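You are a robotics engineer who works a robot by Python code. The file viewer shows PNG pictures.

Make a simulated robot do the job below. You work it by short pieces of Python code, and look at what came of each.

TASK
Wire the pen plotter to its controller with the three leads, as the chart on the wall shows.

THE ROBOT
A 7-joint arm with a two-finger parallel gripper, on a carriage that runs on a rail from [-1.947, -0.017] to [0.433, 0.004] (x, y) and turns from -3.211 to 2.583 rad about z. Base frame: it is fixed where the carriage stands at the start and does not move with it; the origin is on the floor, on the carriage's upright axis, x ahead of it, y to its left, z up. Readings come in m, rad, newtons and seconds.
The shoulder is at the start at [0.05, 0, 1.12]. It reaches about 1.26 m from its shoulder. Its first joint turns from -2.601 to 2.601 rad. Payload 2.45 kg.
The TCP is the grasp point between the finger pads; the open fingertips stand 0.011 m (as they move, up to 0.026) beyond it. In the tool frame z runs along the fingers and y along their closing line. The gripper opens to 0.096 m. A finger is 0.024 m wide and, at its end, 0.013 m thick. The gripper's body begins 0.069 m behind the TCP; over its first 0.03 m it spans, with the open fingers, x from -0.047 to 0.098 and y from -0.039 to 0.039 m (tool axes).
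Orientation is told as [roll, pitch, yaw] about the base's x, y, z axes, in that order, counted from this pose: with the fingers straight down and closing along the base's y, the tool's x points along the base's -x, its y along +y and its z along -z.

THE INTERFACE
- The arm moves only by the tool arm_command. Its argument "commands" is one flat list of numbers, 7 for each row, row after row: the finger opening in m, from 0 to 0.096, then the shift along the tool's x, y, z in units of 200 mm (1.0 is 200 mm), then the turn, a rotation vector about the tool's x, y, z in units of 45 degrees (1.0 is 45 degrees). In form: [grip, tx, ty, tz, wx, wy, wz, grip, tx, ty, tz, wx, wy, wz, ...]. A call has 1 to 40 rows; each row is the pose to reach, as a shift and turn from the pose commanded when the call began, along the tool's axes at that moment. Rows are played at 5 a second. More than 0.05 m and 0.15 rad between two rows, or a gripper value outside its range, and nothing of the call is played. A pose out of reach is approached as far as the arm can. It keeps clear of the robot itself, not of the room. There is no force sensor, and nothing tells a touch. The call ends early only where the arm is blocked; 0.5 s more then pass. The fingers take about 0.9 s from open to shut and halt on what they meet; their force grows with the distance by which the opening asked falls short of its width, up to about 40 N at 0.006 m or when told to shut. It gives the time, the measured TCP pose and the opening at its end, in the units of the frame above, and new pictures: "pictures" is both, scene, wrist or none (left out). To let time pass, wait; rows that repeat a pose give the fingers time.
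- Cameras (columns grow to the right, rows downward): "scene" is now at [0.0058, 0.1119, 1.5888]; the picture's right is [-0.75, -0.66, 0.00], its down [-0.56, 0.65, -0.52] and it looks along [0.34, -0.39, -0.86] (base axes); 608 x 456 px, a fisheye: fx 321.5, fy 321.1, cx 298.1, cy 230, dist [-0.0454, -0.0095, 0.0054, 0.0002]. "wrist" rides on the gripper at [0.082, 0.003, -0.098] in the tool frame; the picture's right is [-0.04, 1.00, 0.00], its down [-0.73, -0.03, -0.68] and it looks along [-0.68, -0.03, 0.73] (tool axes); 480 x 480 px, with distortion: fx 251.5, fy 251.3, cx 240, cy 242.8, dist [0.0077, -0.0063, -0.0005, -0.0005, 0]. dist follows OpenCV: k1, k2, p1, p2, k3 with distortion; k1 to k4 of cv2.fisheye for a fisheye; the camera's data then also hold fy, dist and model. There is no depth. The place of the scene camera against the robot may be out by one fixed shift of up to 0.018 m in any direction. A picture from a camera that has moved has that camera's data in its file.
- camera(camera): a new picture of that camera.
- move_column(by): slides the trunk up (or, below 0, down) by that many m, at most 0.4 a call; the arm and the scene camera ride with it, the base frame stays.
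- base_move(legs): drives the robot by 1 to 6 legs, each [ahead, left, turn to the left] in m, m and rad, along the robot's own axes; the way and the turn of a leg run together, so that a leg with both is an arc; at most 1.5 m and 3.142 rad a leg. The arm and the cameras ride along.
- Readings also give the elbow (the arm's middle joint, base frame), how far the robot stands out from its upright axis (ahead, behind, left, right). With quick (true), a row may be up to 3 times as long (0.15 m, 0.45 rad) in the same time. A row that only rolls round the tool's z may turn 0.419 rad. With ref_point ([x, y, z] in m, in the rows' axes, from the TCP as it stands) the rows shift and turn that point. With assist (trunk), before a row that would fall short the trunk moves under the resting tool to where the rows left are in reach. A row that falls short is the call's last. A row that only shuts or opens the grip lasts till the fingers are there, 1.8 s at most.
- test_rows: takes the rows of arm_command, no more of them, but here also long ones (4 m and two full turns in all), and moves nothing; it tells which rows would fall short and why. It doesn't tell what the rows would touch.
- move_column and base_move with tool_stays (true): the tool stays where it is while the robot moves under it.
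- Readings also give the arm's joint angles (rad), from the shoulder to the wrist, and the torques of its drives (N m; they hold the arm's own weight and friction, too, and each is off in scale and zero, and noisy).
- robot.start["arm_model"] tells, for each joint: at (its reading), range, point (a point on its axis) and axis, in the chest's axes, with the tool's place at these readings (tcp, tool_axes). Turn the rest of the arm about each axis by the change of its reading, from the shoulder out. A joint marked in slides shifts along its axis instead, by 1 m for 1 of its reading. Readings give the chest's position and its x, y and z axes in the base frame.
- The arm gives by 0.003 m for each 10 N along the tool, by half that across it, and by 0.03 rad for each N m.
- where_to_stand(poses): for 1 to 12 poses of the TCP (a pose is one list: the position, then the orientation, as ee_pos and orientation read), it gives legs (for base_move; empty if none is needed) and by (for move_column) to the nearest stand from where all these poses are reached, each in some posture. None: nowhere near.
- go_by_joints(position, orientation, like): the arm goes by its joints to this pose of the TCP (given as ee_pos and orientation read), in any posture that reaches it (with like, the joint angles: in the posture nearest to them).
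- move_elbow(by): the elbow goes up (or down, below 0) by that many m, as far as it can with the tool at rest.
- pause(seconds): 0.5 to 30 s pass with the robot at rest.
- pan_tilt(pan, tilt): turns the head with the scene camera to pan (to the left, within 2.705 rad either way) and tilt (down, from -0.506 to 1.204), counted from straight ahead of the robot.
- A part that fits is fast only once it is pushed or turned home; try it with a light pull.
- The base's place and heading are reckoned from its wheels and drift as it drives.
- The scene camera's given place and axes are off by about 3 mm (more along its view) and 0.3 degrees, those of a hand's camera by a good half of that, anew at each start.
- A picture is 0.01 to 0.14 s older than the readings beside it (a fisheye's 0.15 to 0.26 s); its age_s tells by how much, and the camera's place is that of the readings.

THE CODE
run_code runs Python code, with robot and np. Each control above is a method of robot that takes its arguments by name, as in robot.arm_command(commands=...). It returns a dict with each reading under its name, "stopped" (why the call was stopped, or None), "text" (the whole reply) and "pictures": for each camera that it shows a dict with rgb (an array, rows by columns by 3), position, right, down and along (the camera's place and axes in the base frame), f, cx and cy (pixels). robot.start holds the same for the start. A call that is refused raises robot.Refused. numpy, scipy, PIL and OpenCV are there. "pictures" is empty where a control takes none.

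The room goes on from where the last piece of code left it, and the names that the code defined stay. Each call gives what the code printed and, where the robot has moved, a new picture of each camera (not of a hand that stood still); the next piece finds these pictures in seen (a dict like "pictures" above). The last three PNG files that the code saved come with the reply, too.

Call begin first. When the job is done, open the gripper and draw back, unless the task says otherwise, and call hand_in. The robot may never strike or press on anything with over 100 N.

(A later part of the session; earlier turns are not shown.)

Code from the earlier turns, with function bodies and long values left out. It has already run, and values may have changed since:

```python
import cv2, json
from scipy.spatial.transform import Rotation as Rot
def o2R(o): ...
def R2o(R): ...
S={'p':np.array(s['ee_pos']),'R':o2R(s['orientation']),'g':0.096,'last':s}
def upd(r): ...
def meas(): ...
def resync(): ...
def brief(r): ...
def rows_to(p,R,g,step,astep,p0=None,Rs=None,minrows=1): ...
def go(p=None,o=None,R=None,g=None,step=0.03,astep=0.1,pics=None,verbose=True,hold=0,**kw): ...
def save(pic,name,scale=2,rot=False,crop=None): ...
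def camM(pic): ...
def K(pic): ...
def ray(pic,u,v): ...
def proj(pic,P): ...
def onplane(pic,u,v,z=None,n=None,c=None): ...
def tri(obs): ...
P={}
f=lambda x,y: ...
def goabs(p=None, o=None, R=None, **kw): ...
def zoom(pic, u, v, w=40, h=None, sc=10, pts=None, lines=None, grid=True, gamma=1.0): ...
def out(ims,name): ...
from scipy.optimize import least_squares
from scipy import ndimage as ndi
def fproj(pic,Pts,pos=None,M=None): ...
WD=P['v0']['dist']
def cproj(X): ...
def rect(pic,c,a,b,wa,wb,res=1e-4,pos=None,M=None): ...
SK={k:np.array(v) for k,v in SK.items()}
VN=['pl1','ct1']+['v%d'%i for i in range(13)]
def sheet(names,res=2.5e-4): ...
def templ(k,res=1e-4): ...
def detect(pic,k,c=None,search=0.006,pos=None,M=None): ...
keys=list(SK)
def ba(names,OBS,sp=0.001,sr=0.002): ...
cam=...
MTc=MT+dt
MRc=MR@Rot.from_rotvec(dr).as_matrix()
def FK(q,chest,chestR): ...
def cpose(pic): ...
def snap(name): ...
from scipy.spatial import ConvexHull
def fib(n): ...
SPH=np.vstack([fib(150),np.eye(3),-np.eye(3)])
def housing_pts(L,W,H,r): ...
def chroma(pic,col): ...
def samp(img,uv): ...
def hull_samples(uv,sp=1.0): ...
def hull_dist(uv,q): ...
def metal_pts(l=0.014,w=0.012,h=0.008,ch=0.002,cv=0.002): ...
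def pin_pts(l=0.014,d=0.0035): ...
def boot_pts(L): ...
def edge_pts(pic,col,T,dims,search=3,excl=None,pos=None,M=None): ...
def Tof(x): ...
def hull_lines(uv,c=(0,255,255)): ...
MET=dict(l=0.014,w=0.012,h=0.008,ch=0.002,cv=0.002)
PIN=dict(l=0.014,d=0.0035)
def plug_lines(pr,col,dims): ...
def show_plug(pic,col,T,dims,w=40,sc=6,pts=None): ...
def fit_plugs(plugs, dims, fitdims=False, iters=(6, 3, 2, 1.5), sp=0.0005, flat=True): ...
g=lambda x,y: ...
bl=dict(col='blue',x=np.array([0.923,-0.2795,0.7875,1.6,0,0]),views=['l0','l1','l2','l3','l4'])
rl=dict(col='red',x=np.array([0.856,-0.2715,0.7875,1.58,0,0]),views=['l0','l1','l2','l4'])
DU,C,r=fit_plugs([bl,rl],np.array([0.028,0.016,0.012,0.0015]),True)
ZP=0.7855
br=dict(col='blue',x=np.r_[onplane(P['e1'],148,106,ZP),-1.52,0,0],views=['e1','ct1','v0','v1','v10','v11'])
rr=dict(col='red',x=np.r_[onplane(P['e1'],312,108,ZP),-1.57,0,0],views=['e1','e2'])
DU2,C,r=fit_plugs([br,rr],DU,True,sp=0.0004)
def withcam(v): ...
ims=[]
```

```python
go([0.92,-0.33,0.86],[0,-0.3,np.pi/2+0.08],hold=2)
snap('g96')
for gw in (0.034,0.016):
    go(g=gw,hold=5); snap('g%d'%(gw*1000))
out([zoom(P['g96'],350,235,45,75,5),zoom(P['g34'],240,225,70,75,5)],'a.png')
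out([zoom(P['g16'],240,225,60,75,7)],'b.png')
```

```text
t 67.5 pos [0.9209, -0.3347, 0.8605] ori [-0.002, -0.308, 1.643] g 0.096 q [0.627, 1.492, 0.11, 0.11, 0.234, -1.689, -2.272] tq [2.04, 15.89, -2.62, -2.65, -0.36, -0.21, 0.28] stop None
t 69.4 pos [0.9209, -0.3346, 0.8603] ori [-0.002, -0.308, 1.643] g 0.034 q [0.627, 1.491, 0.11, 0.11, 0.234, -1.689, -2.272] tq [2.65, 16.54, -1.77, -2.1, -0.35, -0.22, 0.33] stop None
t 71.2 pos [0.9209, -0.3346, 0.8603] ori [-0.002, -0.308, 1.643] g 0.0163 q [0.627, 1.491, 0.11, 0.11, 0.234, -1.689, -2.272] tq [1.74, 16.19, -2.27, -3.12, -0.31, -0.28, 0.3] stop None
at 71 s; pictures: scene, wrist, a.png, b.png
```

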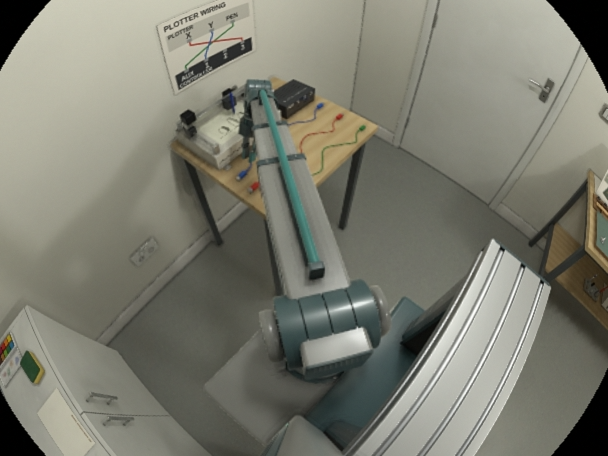

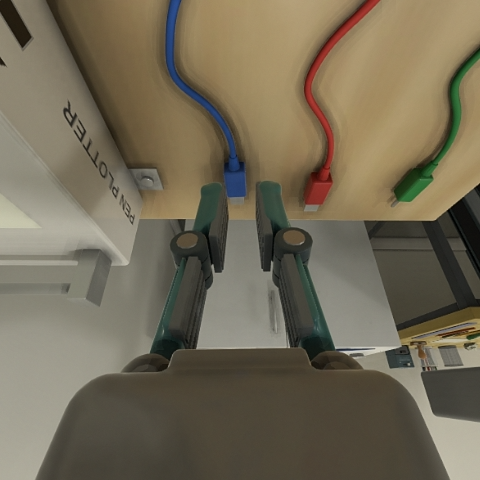

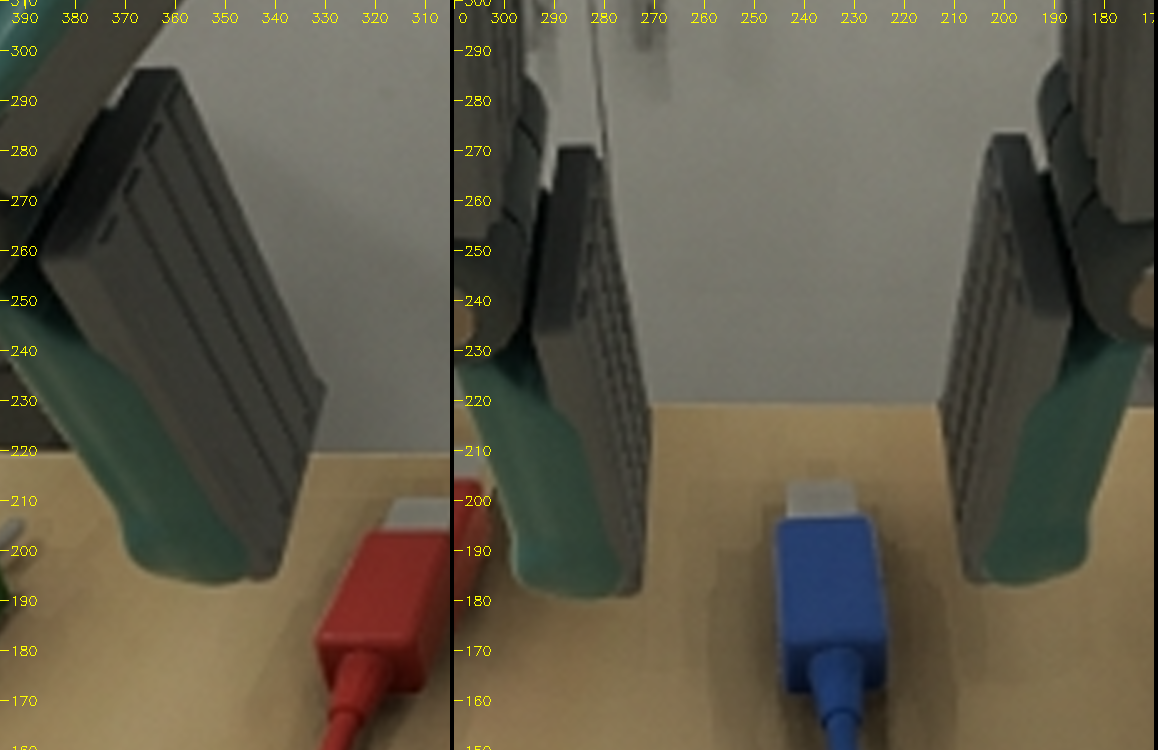

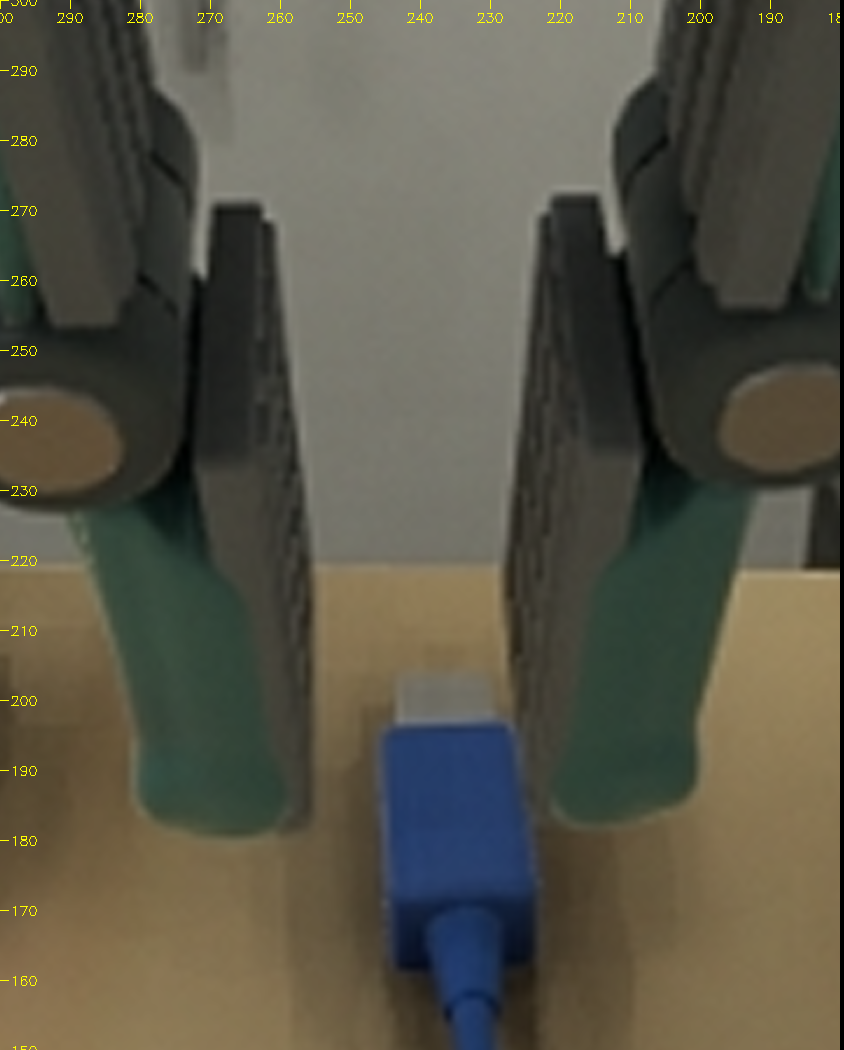

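```python
def cray(u,v):
    x=cv2.undistortPoints(np.array([[[u,v]]],float),K(P['v0']),np.array(WD))[0,0]; d=np.array([x[0],x[1],1]); return d/np.linalg.norm(d)
def toolpt(u,v,ax,val):
    d=MRc@cray(u,v); return MTc+d*(val-MTc[ax])/d[ax]
def tproj(X): return cproj((np.asarray(X,float)-MTc)@MRc)
print(MTc)
for uv in [(330,232.5),(339.5,195.5),(378,258),(359,295)]: print('96',toolpt(*uv,1,0.048))
for uv in [(270.5,218),(272.5,182),(286,235),(280.5,269)]: print('34L',toolpt(*uv,1,0.017), toolpt(*uv,0,0.011),toolpt(*uv,0,-0.011))
for uv in [(213,219),(208.3,184)]: print('34R',toolpt(*uv,1,-0.017), toolpt(*uv,0,0.011),toolpt(*uv,0,-0.011))
for uv in [(255.3,218),(255.6,182),(228,218)]: print('16',toolpt(*uv,0,0.011),toolpt(*uv,0,-0.011))
out([zoom(P['g96'],130,245,45,75,6)],'a.png')
```

```text
[ 0.0808  0.003  -0.0974]
96 [-0.0096  0.048   0.0063]
96 [0.0134 0.048  0.0067]
96 [ 0.016   0.048  -0.0372]
96 [-0.0065  0.048  -0.0366]
34L [-0.0087  0.017   0.0197] [ 0.011   0.0139 -0.0061] [-0.011   0.0174  0.0227]
34L [0.0149 0.017  0.0191] [0.011  0.0178 0.0261] [-0.011   0.0225  0.065 ]
34L [ 0.0211  0.017  -0.0295] [ 0.011   0.0193 -0.0181] [-0.011   0.0245  0.0069]
34L [-0.0015  0.017  -0.0259] [ 0.011   0.0149 -0.0367] [-0.011   0.0186 -0.0176]
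34R [-0.0104 -0.017   0.0227] [ 0.011  -0.0123 -0.0055] [-0.011  -0.0171  0.0235]
34R [ 0.0125 -0.017   0.0237] [ 0.011  -0.0174  0.0264] [-0.011  -0.0239  0.0654]
16 [ 0.011   0.0071 -0.0057] [-0.011   0.0083  0.0232]
16 [0.011  0.0086 0.0268] [-0.011   0.0104  0.0659]
16 [ 0.011  -0.0054 -0.0051] [-0.011  -0.0081  0.024 ]
at 71 s; pictures: a.png
```

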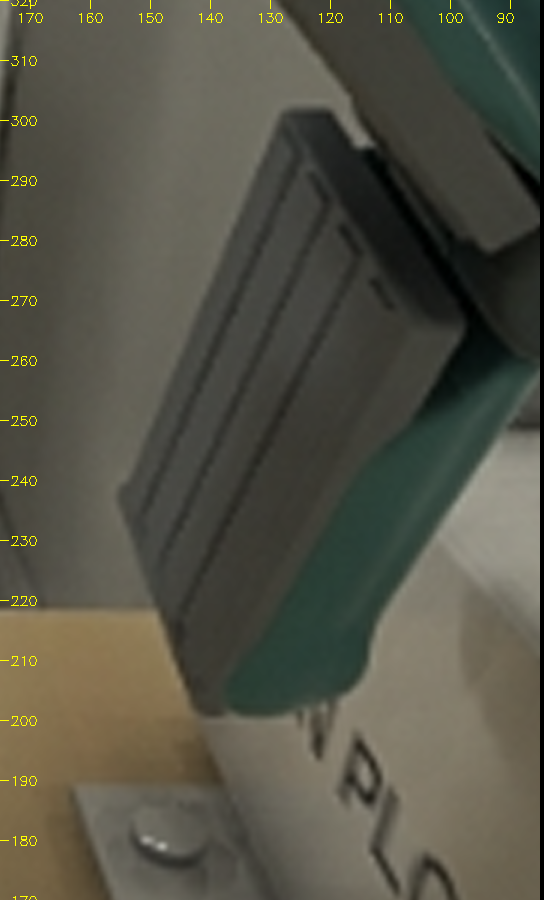

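```python
ZT=0.7802; TH=0.3
DU=np.array([0.028,0.016,0.0135,0.0018])
def toolpose(pic): 
    Rt=pic['M']@MRc.T; return pic['pos']-Rt@MTc,Rt
def sync(pic): S['p'],S['R']=toolpose(pic)
def grasp_pose(x,up=0,back=0.023,H=0.0135,th=None):
    th=TH if th is None else th
    a=np.array([np.cos(x[3]),np.sin(x[3]),0]); p=np.array(x[:3])-a*back; p[2]=ZT+0.002+0.012*np.sin(th)+0.0255*np.cos(th)+up
    return p,o2R([0,-th,x[3]])
def fit_one(pic,col,x0,dims,z=None,excl=None,iters=(5,3,2,1.5),prior=None):
    x=np.array(x0,float)
    if z is not None: x[2]=z
    xi=x.copy(); hp=housing_pts(*dims)
    sig=np.array([0.01,0.01,1e-5 if z is not None else 0.01,0.2,0.002,0.002]) if prior is None else np.array(prior)
    for se in iters:
        E=edge_pts(pic,col,Tof(x),dims,se,excl)
        def res(x):
            T=Tof(x); return np.r_[hull_dist(fproj(None,hp@T[1].T+T[0],pic['pos'],pic['M']),E)/0.4,(x-xi)/sig]
        x=least_squares(res,x,x_scale=1e-3,loss='soft_l1').x
    return x,E
def report_grasp(pic,x,up=0,**kw):
    p,R=toolpose(pic); gp,gR=grasp_pose(x,up,**kw); Rp=Rot.from_euler('z',x[3]).as_matrix()
    print('plug',x,'err(a,b,c) mm',Rp.T@(gp-p)*1e3,'rot',Rp.T@Rot.from_matrix(gR@R.T).as_rotvec())
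xb=bl['x'].copy(); xb[4:]=0
sync(P['g16']); p,R=grasp_pose(xb,0.022); go(p,R=R,g=0.034,hold=3); pic=snap('a1')
xb,E=fit_one(pic,'blue',xb,DU,ZT+DU[2]/2); report_grasp(pic,xb,0.022)
out(show_plug(pic,'blue',Tof(xb),DU,55,8,E),'a.png')
```

```text
t 72.6 pos [0.9245, -0.2986, 0.8332] ori [-0.003, -0.297, 1.659] g 0.0339 q [0.578, 1.452, 0.103, 0.103, 0.232, -1.635, -2.25] tq [1.44, 16.84, -3.1, -2.78, -0.4, -0.27, 0.34] stop None
plug [ 0.9229 -0.2788  0.787   1.6546 -0.0002  0.001 ] err(a,b,c) mm [-2.5785  0.4715 -1.3752] rot [-0.0001 -0.0046 -0.0035]
at 73 s; pictures: scene, wrist, a.png
```

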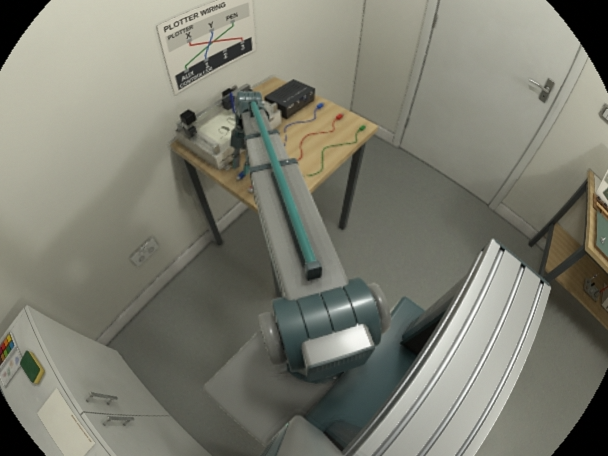

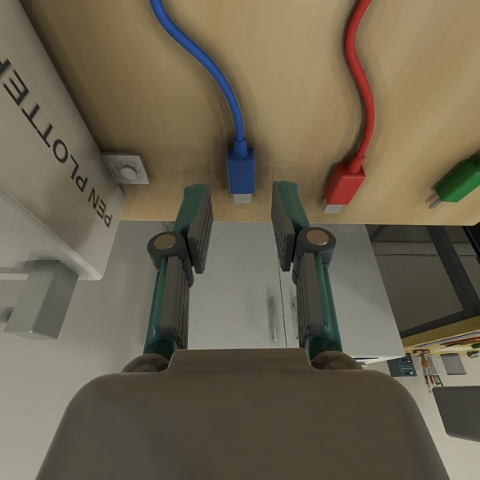

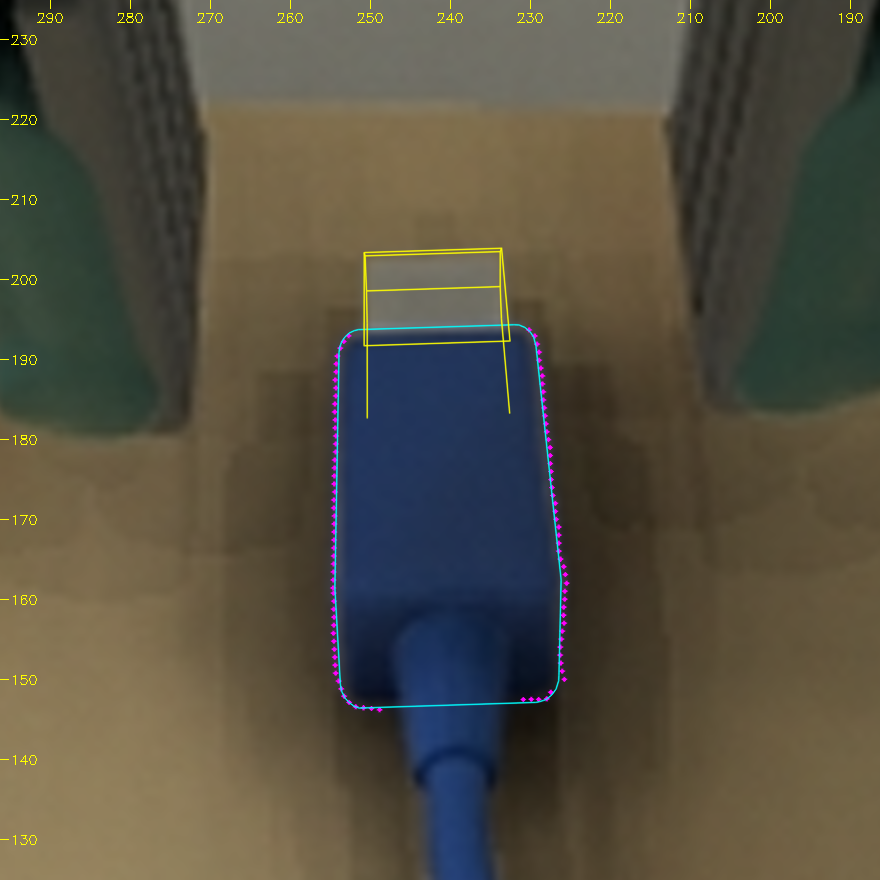

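```python
def approach(col,x,dims,ups,name,g=None,**kw):
    pic=P[S['lastpic']]
    for i,up in enumerate(ups):
        sync(pic); p,R=grasp_pose(x,up,**kw); go(p,R=R,g=g,step=0.006,hold=3); pic=snap(name+str(i))
        x,E=fit_one(pic,col,x,dims,ZT+dims[2]/2); report_grasp(pic,x,up,**kw)
    return x,E,pic
_snap2=snap
def snap(name):
    S['lastpic']=name; return _snap2(name)
S['lastpic']='a1'
xb,E,pic=approach('blue',xb,DU,[0.007,0.0],'a2')
out(show_plug(pic,'blue',Tof(xb),DU,55,8,E),'a.png')
```

```text
t 73.9 pos [0.9238, -0.3012, 0.8188] ori [0.003, -0.303, 1.659] g 0.0339 q [0.583, 1.428, 0.105, 0.105, 0.234, -1.623, -2.258] tq [2.12, 16.47, -4.44, -3.84, -0.34, -0.21, 0.35] stop None
plug [ 0.9222 -0.2775  0.787   1.6621 -0.0002  0.0019] err(a,b,c) mm [ 0.9721 -0.5169 -1.2334] rot [-0.0036  0.0031  0.0022]
t 75.0 pos [0.9233, -0.3007, 0.81] ori [-0.002, -0.297, 1.66] g 0.0339 q [0.581, 1.417, 0.105, 0.105, 0.23, -1.604, -2.26] tq [2.37, 15.69, -4.47, -4.31, -0.41, -0.17, 0.29] stop None
plug [ 0.9218 -0.2785  0.787   1.6598 -0.0006  0.0032] err(a,b,c) mm [-0.033   0.2138 -0.0818] rot [ 0.0025 -0.0046  0.0009]
at 75 s; pictures: scene, wrist, a.png
```

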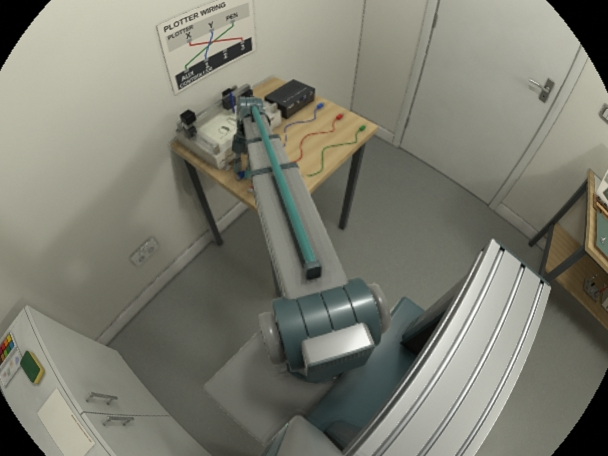

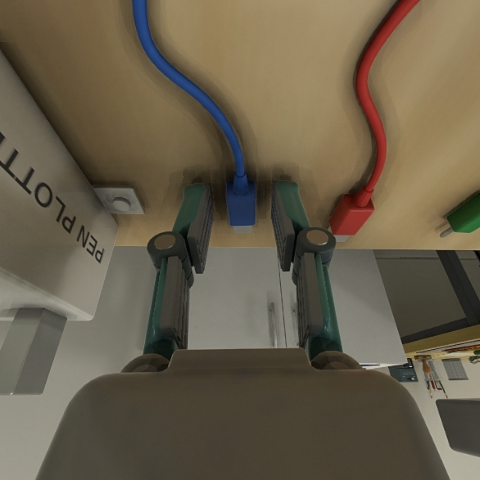

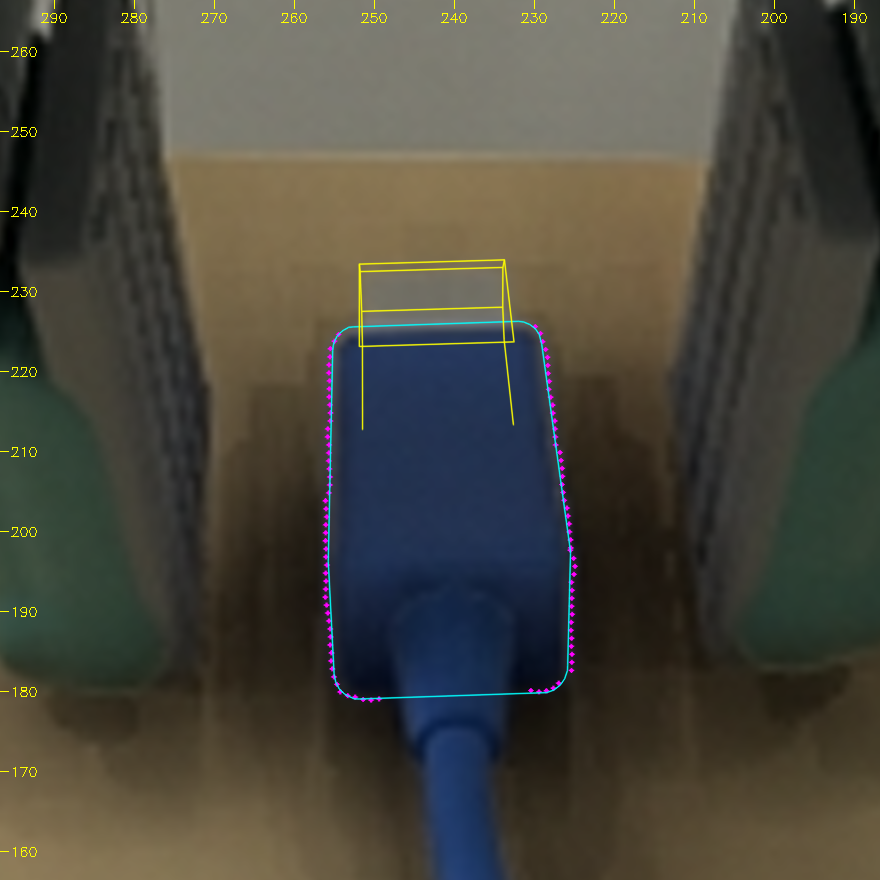

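```python
sync(pic)
go(g=0.02,hold=2); go(g=0.0,hold=5); pic=snap('b0')
i0=show_plug(pic,'blue',Tof(xb),DU,45,7)
go(S['p']+[0,0,0.03],step=0.01,hold=3); pic2=snap('b1')
pp=dict(pic2); pp['pos'],pp['M']=P['a21']['pos'],P['a21']['M']
pq=dict(pic); pq['pos'],pq['M']=P['a21']['pos'],P['a21']['M']
out([show_plug(pq,'blue',Tof(xb),DU,42,8),show_plug(pp,'blue',Tof(xb),DU,42,8)],'a.png')
```

```text
t 76.2 pos [0.9245, -0.302, 0.8083] ori [-0.002, -0.297, 1.66] g 0.02 q [0.581, 1.415, 0.105, 0.105, 0.23, -1.602, -2.26] tq [2.44, 15.74, -4.52, -3.97, -0.31, -0.24, 0.33] stop None
t 78.0 pos [0.9245, -0.302, 0.8083] ori [-0.002, -0.297, 1.66] g 0.0158 q [0.581, 1.415, 0.105, 0.105, 0.23, -1.602, -2.26] tq [2.0, 15.74, -4.98, -3.91, -0.34, -0.29, 0.4] stop None
t 79.3 pos [0.9239, -0.3013, 0.8405] ori [-0.002, -0.297, 1.66] g 0.0158 q [0.581, 1.463, 0.103, 0.103, 0.232, -1.648, -2.25] tq [1.79, 16.45, -2.6, -2.9, -0.3, -0.23, 0.34] stop None
at 79 s; pictures: scene, wrist, a.png
```

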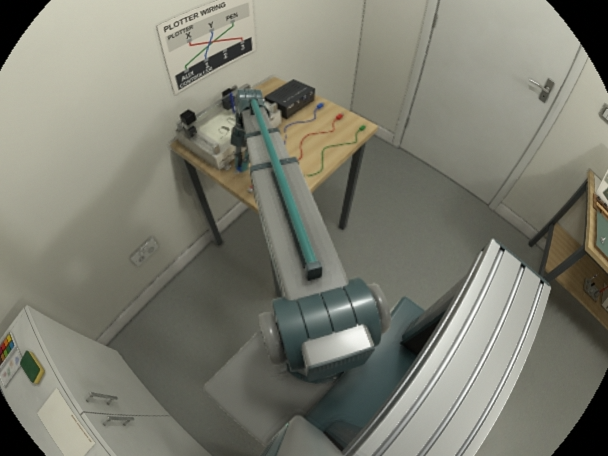

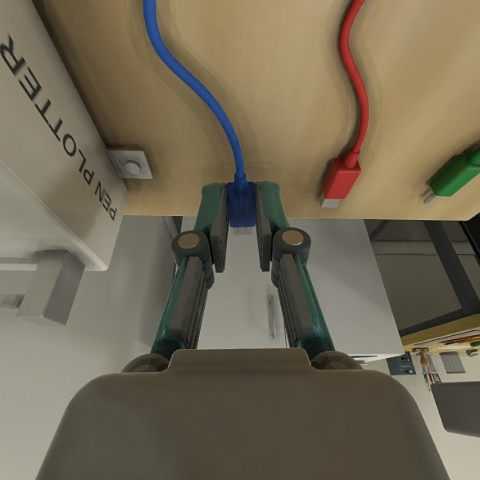

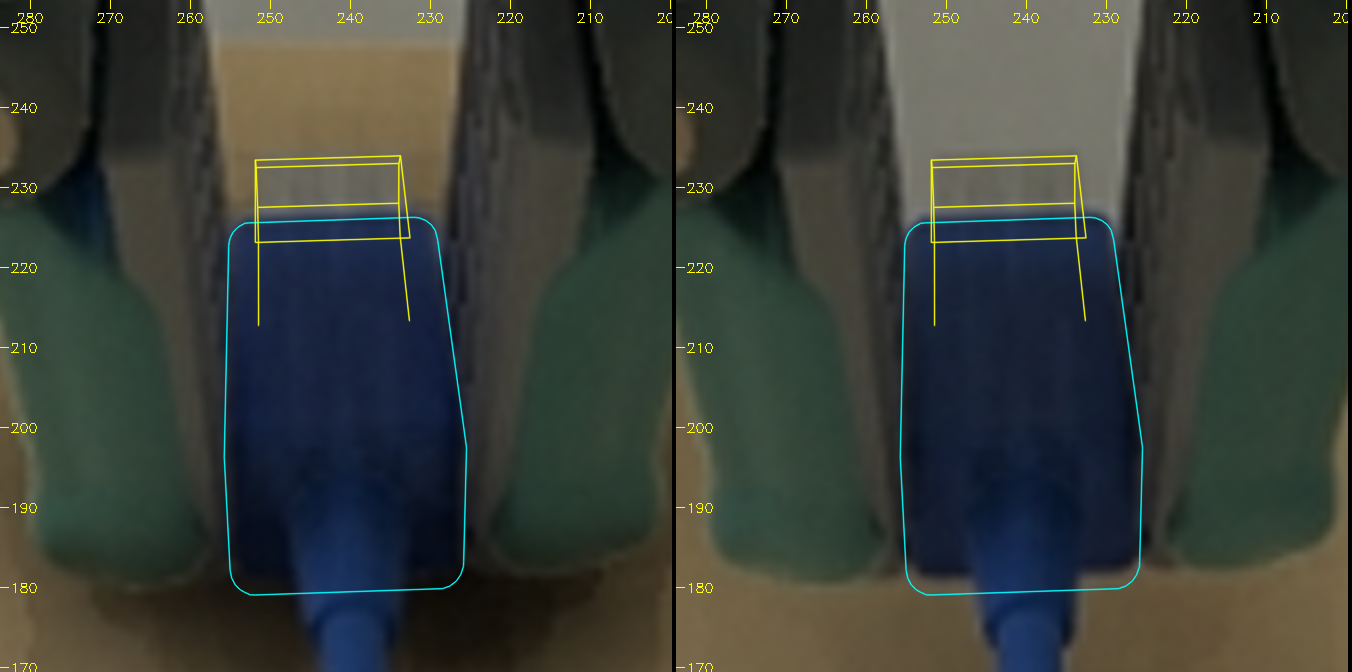

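```python
YAW=0.0107
sync(pic2)
go([0.915,-0.34,0.86],[0,-TH,0.9],step=0.015,astep=0.06)
go([0.925,-0.42,0.86],[0,-TH,0.2],step=0.015,astep=0.06)
go([0.945,-0.456,0.84],[0,-TH,YAW],step=0.012,astep=0.06,hold=5)
pic=snap('b2'); save(pic,'a.png',rot=True)
```

```text
t 82.4 pos [0.9162, -0.3394, 0.8589] ori [0.001, -0.301, 0.905] g 0.0158 q [0.66, 1.485, 0.089, 0.089, 0.3, -1.491, -1.595] tq [1.75, 15.59, -1.97, -2.57, -0.2, 0.15, 0.26] stop None
t 85.4 pos [0.9252, -0.4186, 0.858] ori [0.002, -0.3, 0.2] g 0.0158 q [0.724, 1.485, 0.096, 0.096, 0.248, -1.312, -0.974] tq [2.2, 15.73, -2.51, -3.24, -0.39, 0.35, 0.3] stop None
t 87.3 pos [0.9461, -0.4552, 0.838] ori [0.007, -0.3, 0.016] g 0.0158 q [0.733, 1.461, 0.112, 0.112, 0.218, -1.25, -0.803] tq [2.7, 16.81, -2.88, -2.57, -0.28, 0.29, 0.22] stop None
at 87 s; pictures: scene, wrist, a.png
```

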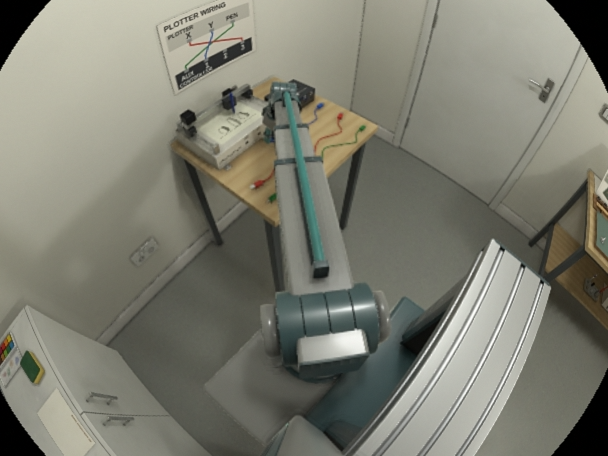

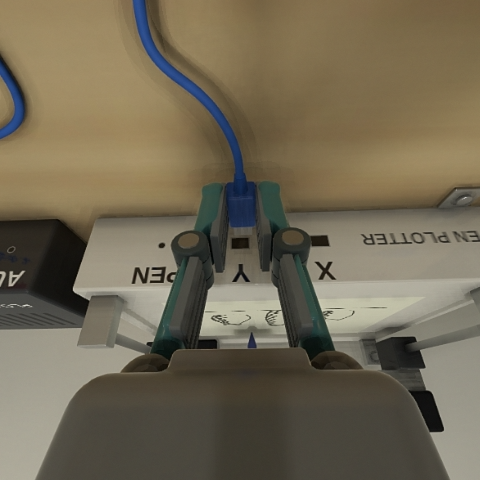

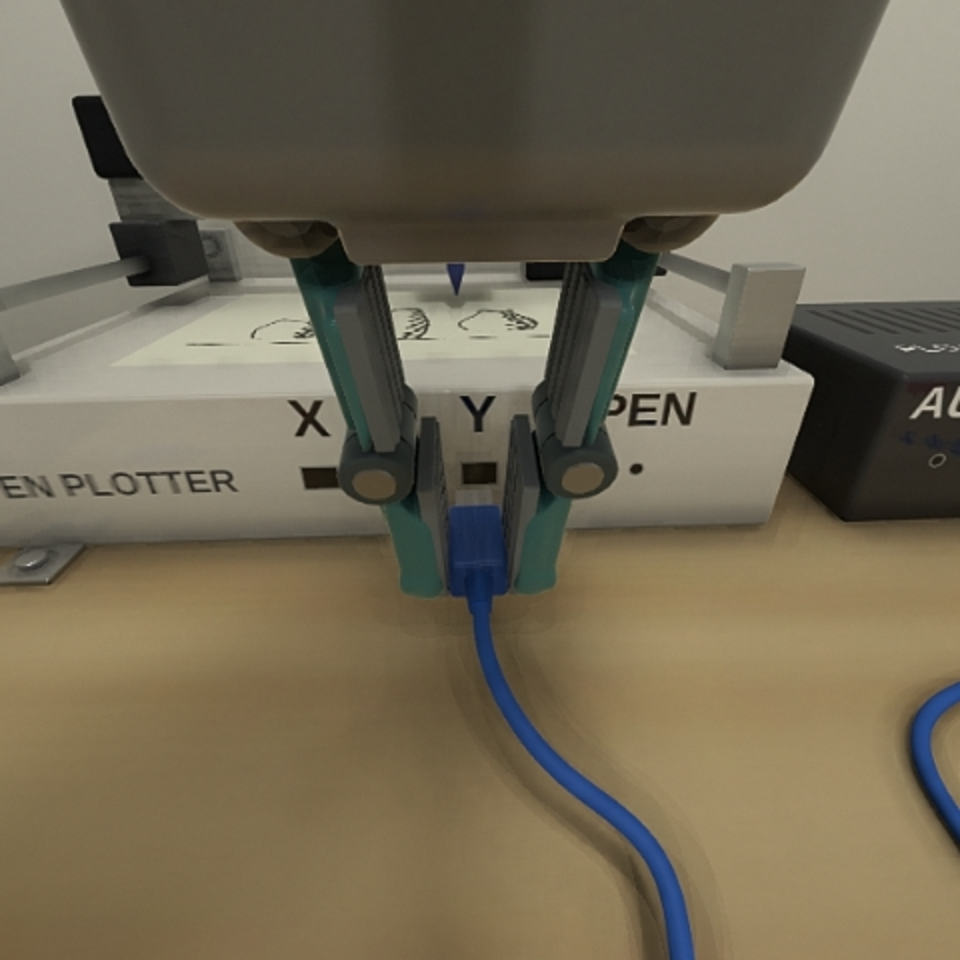

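```python
def polymask(polys,holes=()):
    m=np.zeros((480,480),np.uint8)
    for p in polys: cv2.fillPoly(m,[np.array(p,np.int32)],1)
    for p in holes: cv2.fillPoly(m,[np.array(p,np.int32)],0)
    m[:2]=1;m[-2:]=1;m[:,:2]=1;m[:,-2:]=1
    return m
BODY=[(0,480),(30,470),(65,375),(165,345),(315,343),(415,375),(455,470),(480,480)]
M96=polymask([BODY,[(112,203),(142,197),(159,238),(134,303),(172,355),(170,380),(108,380),(44,285),(53,260),(83,253)],[(337,191),(370,192),(402,247),(434,250),(445,272),(420,312),(376,376),(310,375),(308,350),(353,300),(328,232)]])
M16=polymask([BODY,[(198,180),(284,178),(293,225),(314,230),(315,260),(340,352),(145,352),(168,260),(168,232),(192,226)]],[[(228,238),(255,238),(259,275),(268,280),(280,343),(203,343),(215,282),(224,275)]])
def face_fit(ks):
    A=np.array([SK[k] for k in ks]); c=A.mean(0); return c
FY=np.array([np.sin(YAW),-np.cos(YAW),0]); FN=np.array([np.cos(YAW),np.sin(YAW),0]); FZ=np.array([0,0,-1.])
FC={'pl':face_fit(['X','Y','PEN']),'ct':face_fit(['AUX','1','2','3'])}
print({k:np.round([(SK[k]-FC['pl' if i<3 else 'ct'])@ax*1e3 for ax in (FY,FN,FZ)],2) for i,k in enumerate(keys)})
FRES=1.5e-4; FW={'pl':0.21,'ct':0.095}; FH=0.039
TEX={}
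for fk in FC:
    acc=[];ws=[]
    for n in VN:
        im,A,B,uv=rect(P[n],FC[fk],FY,FZ,FW[fk],FH,FRES,*cam[n])
        m=cv2.remap(M96.astype(np.float32),uv[...,0],uv[...,1],cv2.INTER_LINEAR,borderValue=1)
        J=np.abs(np.gradient(uv[...,0],axis=1)*np.gradient(uv[...,1],axis=0)-np.gradient(uv[...,0],axis=0)*np.gradient(uv[...,1],axis=1))
        X=FC[fk]+A[...,None]*FY+B[...,None]*FZ; zc=((X-cam[n][0])@cam[n][1]); front=(zc[...,2]>0)&(np.hypot(zc[...,0],zc[...,1])<1.5*zc[...,2])
        w=(m<0.01)*front*np.minimum(J/FRES**2/1e6,3)**3
        w=w*np.clip(ndi.distance_transform_edt(w>0)/30,0,1)
        acc.append((im[...,0]*0.7+im[...,1]*0.3)*w); ws.append(w)
    TEX[fk]=(np.sum(acc,0)/(np.sum(ws,0)+1e-9)).astype(np.float32)
a=np.clip(TEX['pl'],0,255).astype(np.uint8); b=np.clip(TEX['ct'],0,255).astype(np.uint8)
out(np.vstack([cv2.resize(a,None,fx=.5,fy=.5),cv2.resize(np.pad(b,((0,0),(0,a.shape[1]-b.shape[1]))),None,fx=.5,fy=.5)]),'a.png'); print(a.shape,b.shape)
```

```text
{'X': array([-60.19,   0.06,  -0.03]), 'Y': array([-0.02, -0.08, -0.06]), 'PEN': array([60.21,  0.03,  0.1 ]), 'AUX': array([-63.23,  -0.03,  -0.14]), '1': array([-21.17,  -0.08,  -0.15]), '2': array([21.03, -0.07,  0.05]), '3': array([63.37,  0.18,  0.23])}
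(521, 2801) (521, 1267)
at 87 s; pictures: a.png
```

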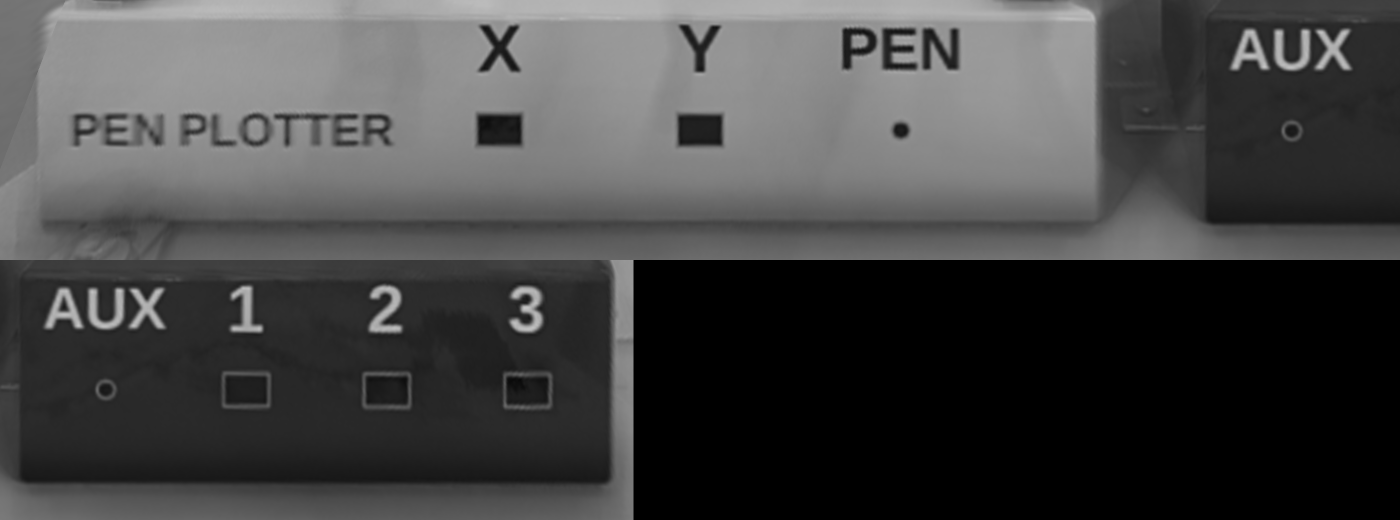

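```python
PATCH=[('pl',-175,0,16,8,'t1'),('pl',-143,0,15,8,'t2'),('pl',-119,0,11,8,'t3'),('pl',-100,0,11,8,'t4'),('pl',-60.2,-23.5,9,8.5,'lX'),('pl',0,-23.5,9,8.5,'lY'),('pl',47,-23.5,7.5,8.5,'lP'),('pl',59,-23.5,7,8.5,'lE'),('pl',72,-23.5,8,8.5,'lN'),
('pl',-60.2,0,9,7,'X'),('pl',0,0,9,7,'Y'),('pl',60.2,0,5,5,'PEN'),
('ct',-75.5,-24,8,9,'lA'),('ct',-63,-24,7,9,'lU'),('ct',-51,-24,8,9,'lXx'),('ct',-21,-24,8,9,'l1'),('ct',21,-24,8,9,'l2'),('ct',63,-24,8,9,'l3'),
('ct',-63.2,0,5,5,'AUX'),('ct',-21.2,0,9,7,'1'),('ct',21,0,9,7,'2'),('ct',63.4,0,9,7,'3')]
def locate(pic,mask=None,skip=(),verbose=True,extra=None):
    mask=M16 if mask is None else mask
    if extra is not None: mask=mask|extra
    a=pic['rgb'].astype(int); col=((a[...,2]>a[...,0]+35)&(a[...,2]>70))|((a[...,0]>a[...,1]+45))|(a[...,1]>a[...,0]+30)
    mask=(mask|cv2.dilate(col.astype(np.uint8),np.ones((5,5),np.uint8))).astype(np.float32)
    pos0,M0=cpose(pic); pos,M=pos0.copy(),M0.copy()
    for se in (0.004,0.0012):
        obs=[]
        for fk,ca,cb,wa,wb,nm in PATCH:
            if nm in skip: continue
            c=FC[fk]+FY*ca/1e3+FZ*cb/1e3; zc=(c-pos)@M
            if zc[2]<0.02 or abs(zc[0]/zc[2])>0.95: continue
            im,A,B,uv=rect(pic,c,FY,FZ,wa/1e3,wb/1e3,FRES,pos,M)
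            m=(cv2.remap(mask,uv[...,0],uv[...,1],cv2.INTER_LINEAR,borderValue=1)<0.01)
            if m.mean()<0.55: continue
            g=(im[...,0]*0.7+im[...,1]*0.3).astype(np.float32); T=TEX[fk]
            cx=T.shape[1]//2+ca/1e3/FRES; cy=T.shape[0]//2+cb/1e3/FRES; ns=int(se/FRES)
            ref=cv2.getRectSubPix(T,(g.shape[1]+2*ns,g.shape[0]+2*ns),(cx,cy))
            mm=np.nan_to_num(cv2.matchTemplate(ref,g,cv2.TM_CCOEFF_NORMED,mask=m.astype(np.float32)),nan=-1,posinf=-1,neginf=-1)
            _,sc,_,(x,y)=cv2.minMaxLoc(mm)
            if sc<0.8 or x in(0,2*ns) or y in(0,2*ns): continue
            dx=0.5*(mm[y,x-1]-mm[y,x+1])/(mm[y,x-1]-2*sc+mm[y,x+1]); dy=0.5*(mm[y-1,x]-mm[y+1,x])/(mm[y-1,x]-2*sc+mm[y+1,x])
            X=c+FY*(x+dx-ns)*FRES+FZ*(y+dy-ns)*FRES
            obs.append((nm,X,fproj(None,c,pos,M),sc))
        Xs=np.array([o[1] for o in obs]); U=np.array([o[2] for o in obs])
        def res(x): return np.r_[((fproj(None,Xs,pos0+x[:3],Rot.from_rotvec(x[3:]).as_matrix()@M0)-U)/0.12).ravel(),x[:3]/0.0007,x[3:]/0.0012]
        sol=least_squares(res,np.zeros(6),x_scale=1e-3,loss='soft_l1'); x=sol.x
        pos=pos0+x[:3]; M=Rot.from_rotvec(x[3:]).as_matrix()@M0
    pic['pos'],pic['M']=pos,M
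    if verbose: print('  loc',[o[0] for o in obs],'rms px %.2f'%(0.12*res(x)[:-6].std()),'d',np.round(x*1e3,2))
    return pic
locate(P['b2'])
def prof(pic,p0,p1,wid,ch=None):
    # mean profile along p0->p1
    p0,p1=np.array(p0,float),np.array(p1,float); L=np.linalg.norm(p1-p0); e=(p1-p0)/L; n=np.array([-e[1],e[0]])
    t=np.arange(0,L,0.1); w=np.arange(-wid,wid+0.01,0.5)
    uv=p0+t[:,None,None]*e+w[None,:,None]*n
    a=pic['rgb'].astype(np.float32); img=a@np.array(ch if ch is not None else [0.3,0.5,0.2],np.float32)
    return p0+t[:,None]*e,samp(img,uv).mean(1)
def edge(pic,p0,p1,wid,ch=None,sign=0):
    q,v=prof(pic,p0,p1,wid,ch); g=ndi.gaussian_filter1d(v,4,order=1,mode='nearest'); g=abs(g) if sign==0 else g*sign
    j=g.argmax(); return q[j],g[j]
for n in ['a21','b0','b1','b2']:
    p=P[n]; print(n,'tip',edge(p,(242.5,230),(242.5,239),5,[1,0,-1],1),'tipL',edge(p,(242.5,230),(242.5,239),5),'L',edge(p,(248,230.5),(255,230.5),1.5,[1,0,-1],1)[0],'R',edge(p,(238,231),(230,231),1.5,[1,0,-1],1)[0],'hfront',edge(p,(242.5,222),(242.5,231),5,None,1)[0],'rear',edge(p,(251,185),(251,176),1,None,1)[0])
out([zoom(P['b2'],242,225,35,45,9),zoom(P['b0'],242,225,35,45,9)],'a.png')
```

```text
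loc ['t1', 't2', 't3', 't4', 'lX', 'lY', 'lE', 'lN', 'X', 'Y', 'PEN', 'lA', 'AUX'] rms px 0.10 d [-0.52  0.39  0.2   0.42 -0.37  0.56]
a21 tip (array([242.5, 233. ]), np.float32(1.2220811)) tipL (array([242.5, 238.4]), np.float32(0.32943097)) L [251.5 230.5] R [233.4 231. ] hfront [242.5 225.4] rear [251.  179.8]
b0 tip (array([242.5, 234.4]), np.float32(1.2388946)) tipL (array([242.5, 233.8]), np.float32(0.14401564)) L [251.6 230.5] R [233.1 231. ] hfront [242.5 226.6] rear [251.  181.4]
b1 tip (array([242.5, 235.2]), np.float32(0.05329493)) tipL (array([242.5, 234.4]), np.float32(1.1002159)) L [252.1 230.5] R [236.3 231. ] hfront [242.5 226.6] rear [251.  181.2]
b2 tip (array([242.5, 234.2]), np.float32(0.25127745)) tipL (array([242.5, 237.4]), np.float32(4.1501765)) L [251.5 230.5] R [232.8 231. ] hfront [242.5 226.6] rear [251. 181.]
at 87 s; pictures: a.png
```

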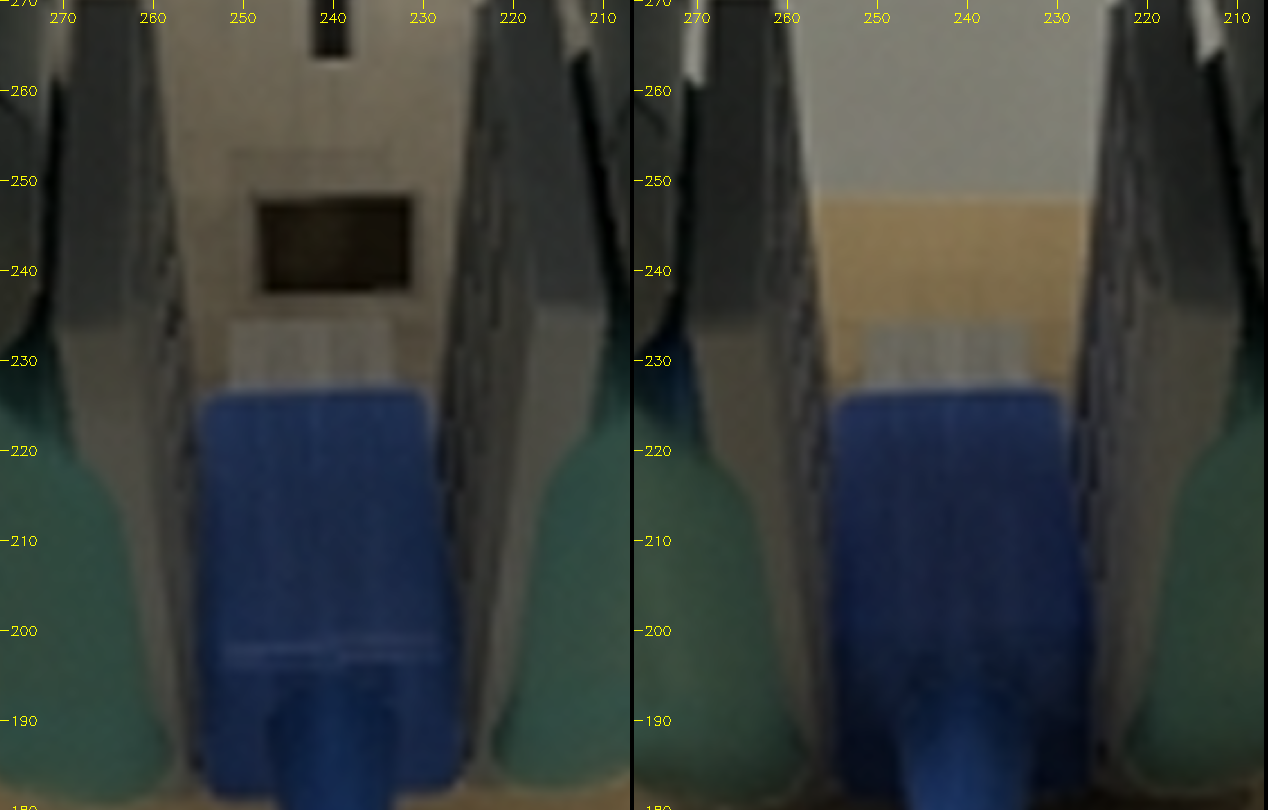

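```python
MET.update(l=0.0135,ch=0.002)
def inhand(picA,x,uv,pt):
    # plug pose in the camera frame: flat on the table as in picA, aligned with the tool; shifted up/sideways so that model point pt lands on uv
    p,R=toolpose(picA); a=-R[:,0].copy(); b=R[:,1].copy()
    Rw=Tof(np.r_[x[:4],0,0])[1]; c=Rw[:,2]-b*(Rw[:,2]@b); c/=np.linalg.norm(c); Rw=np.c_[np.cross(b,c),b,c]
    f_=lambda d:fproj(None,np.array(x[:3])+Rw@(np.array(pt)+[0,d[0],d[1]]),picA['pos'],picA['M'])-uv
    d=least_squares(f_,[0,0],x_scale=1e-3).x; print('shift b,c mm',d*1e3)
    o=np.array(x[:3])+Rw@[0,d[0],d[1]]
    return picA['M'].T@(o-picA['pos']),picA['M'].T@Rw
H=dict(zip('oR',inhand(P['a21'],xb,[242.35,234.4],[0.0115,0,0.004]))); H.update(col='blue',dims=DU,l=0.0135)
print(H, MTc+MRc@H['o'])
RF=np.c_[FN,-FY,-FZ]
def plugpose(pic): return pic['pos']+pic['M']@H['o'],pic['M']@H['R']
def status(pic,k):
    o,R=plugpose(pic); tip=o+R[:,0]*H['l']; e=RF.T@(tip-SK[k]); w=Rot.from_matrix(RF.T@R).as_rotvec()
    print('  tip (in,left,up) mm',np.round(e*1e3,2),'rot mrad',np.round(w*1e3,1)); return e,w
def move_tip(de,dw=(0,0,0),step=0.004,hold=6,verbose=False):
    # relative move in panel axes about the plug's tip
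    pic=P[S['lastpic']]; sync(pic); o,R=plugpose(pic); tip=o+R[:,0]*H['l']
    Q=Rot.from_rotvec(RF@np.array(dw,float)).as_matrix()
    return go(tip+RF@np.array(de)+Q@(S['p']-tip),R=Q@S['R'],step=step,hold=hold,verbose=verbose)
CNT=[0]
def look(k,**kw):
    CNT[0]+=1; pic=snap('i%d'%CNT[0]); locate(pic,verbose=kw.pop('verbose',False),**{**H.get('loc',{}),**kw}); e,w=status(pic,k); return pic,e,w
def show_ins(pic,k,w=32,sc=12,over=True):
    pr=lambda X:cproj(X@H['R'].T+H['o'])
    L=plug_lines(pr,H['col'],H['dims'])
    if k in('PEN','AUX'): t=np.linspace(0,2*np.pi,17); C=np.array([SK[k]+0.00235*(FY*np.cos(a)+FZ*np.sin(a)) for a in t])
    else: C=np.array([SK[k]+FY*a*0.0066+FZ*b*0.0046 for a,b in[(-1,-1),(1,-1),(1,1),(-1,1),(-1,-1)]])
    U=fproj(None,C,pic['pos'],pic['M']); L+=[(U[i],U[i+1],(255,0,255)) for i in range(len(U)-1)]
    c=pr(np.array([[0.004,0,0.002]]))[0]
    return zoom(pic,c[0],c[1],w*0.8,w,sc,lines=L if over else None,gamma=0.75)
def both(pic,k,name='a.png'): out([show_ins(pic,k),show_ins(pic,k,over=False)],name)
pic=P['b2']; e,w=status(pic,'Y')
move_tip(np.array([-0.008,0,0])-e,-w); pic,e,w=look('Y',verbose=True)
move_tip(np.array([-0.004,0,0])-e); pic,e,w=look('Y',verbose=True)
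both(pic,'Y')
```

```text
shift b,c mm [-0.2799  0.7847]
{'o': array([ 0.001 , -0.0148,  0.1576]), 'R': array([[ 0.0394,  0.9991,  0.0108],
       [ 0.5028, -0.0292,  0.8638],
       [ 0.8635, -0.0286, -0.5036]]), 'col': 'blue', 'dims': array([0.028 , 0.016 , 0.0135, 0.0018]), 'l': 0.0135} [-0.0154  0.      0.0282]
  tip (in,left,up) mm [-23.63   2.44   4.6 ] rot mrad [ 4.4 -2.3  6.4]
  loc ['t2', 't3', 't4', 'lX', 'lY', 'lE', 'lN', 'X', 'PEN'] rms px 0.07 d [-0.33  0.21  0.48 -0.35 -0.25 -1.09]
  tip (in,left,up) mm [-8.16  0.15  0.19] rot mrad [-1.4  3.7 -3.1]
  loc ['t2', 't3', 't4', 'lX', 'lY', 'lE', 'lN', 'X', 'PEN'] rms px 0.08 d [ 0.52  0.17 -0.51 -1.05 -0.07 -1.09]
  tip (in,left,up) mm [-3.43 -1.06  0.03] rot mrad [-1.2  3.9 -3.2]
at 91 s; pictures: scene, wrist, a.png
```

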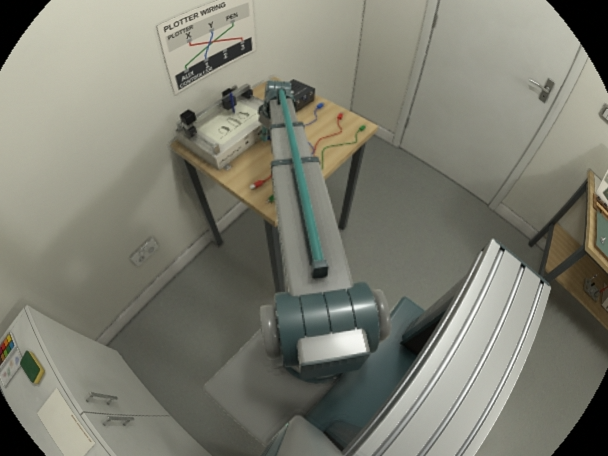

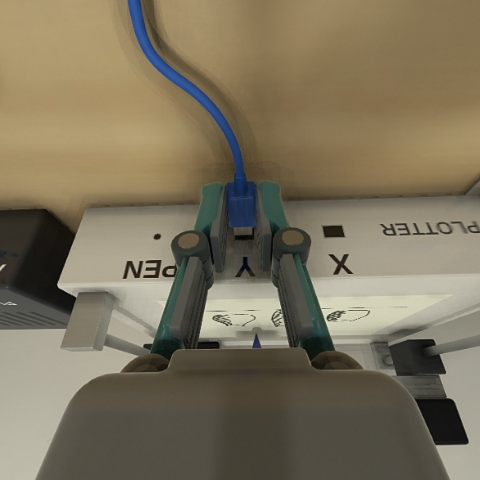

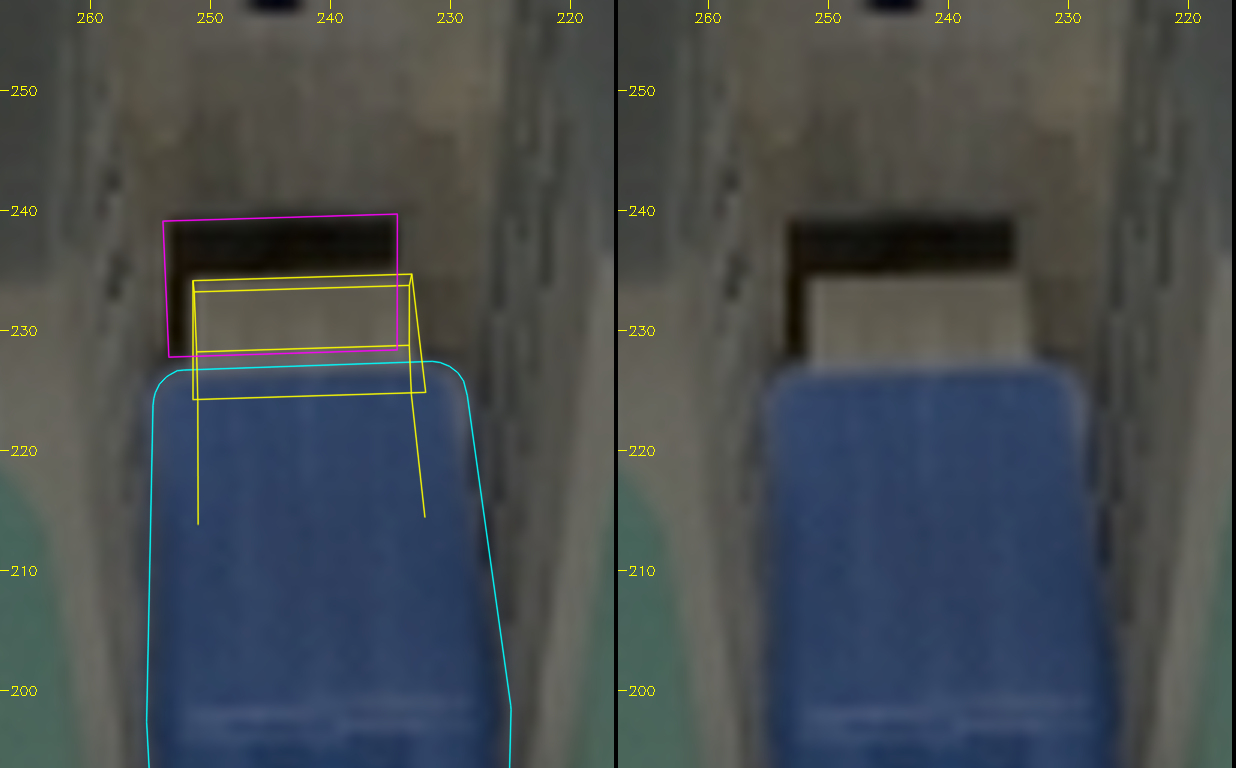

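```python
def servo(k,d,tol=0.00025,n=5,gain=0.8,off=(0,0)):
    pic=P[S['lastpic']]; e,w=status(pic,k); tgt=np.array([d,off[0],off[1]])
    for i in range(n):
        err=tgt-e
        if abs(err[1])<tol and abs(err[2])<tol*1.3 and abs(err[0])<0.0007: break
        move_tip(err*gain); pic,e,w=look(k)
    return pic,e,w
pic,e,w=servo('Y',-0.002)
both(pic,'Y')
```

```text
tip (in,left,up) mm [-3.43 -1.06  0.03] rot mrad [-1.2  3.9 -3.2]
  tip (in,left,up) mm [-3.47 -1.05  0.03] rot mrad [-1.1  4.  -3.2]
  tip (in,left,up) mm [-1.93  0.24 -0.03] rot mrad [-1.4  3.8 -3.5]
at 94 s; pictures: scene, wrist, a.png
```

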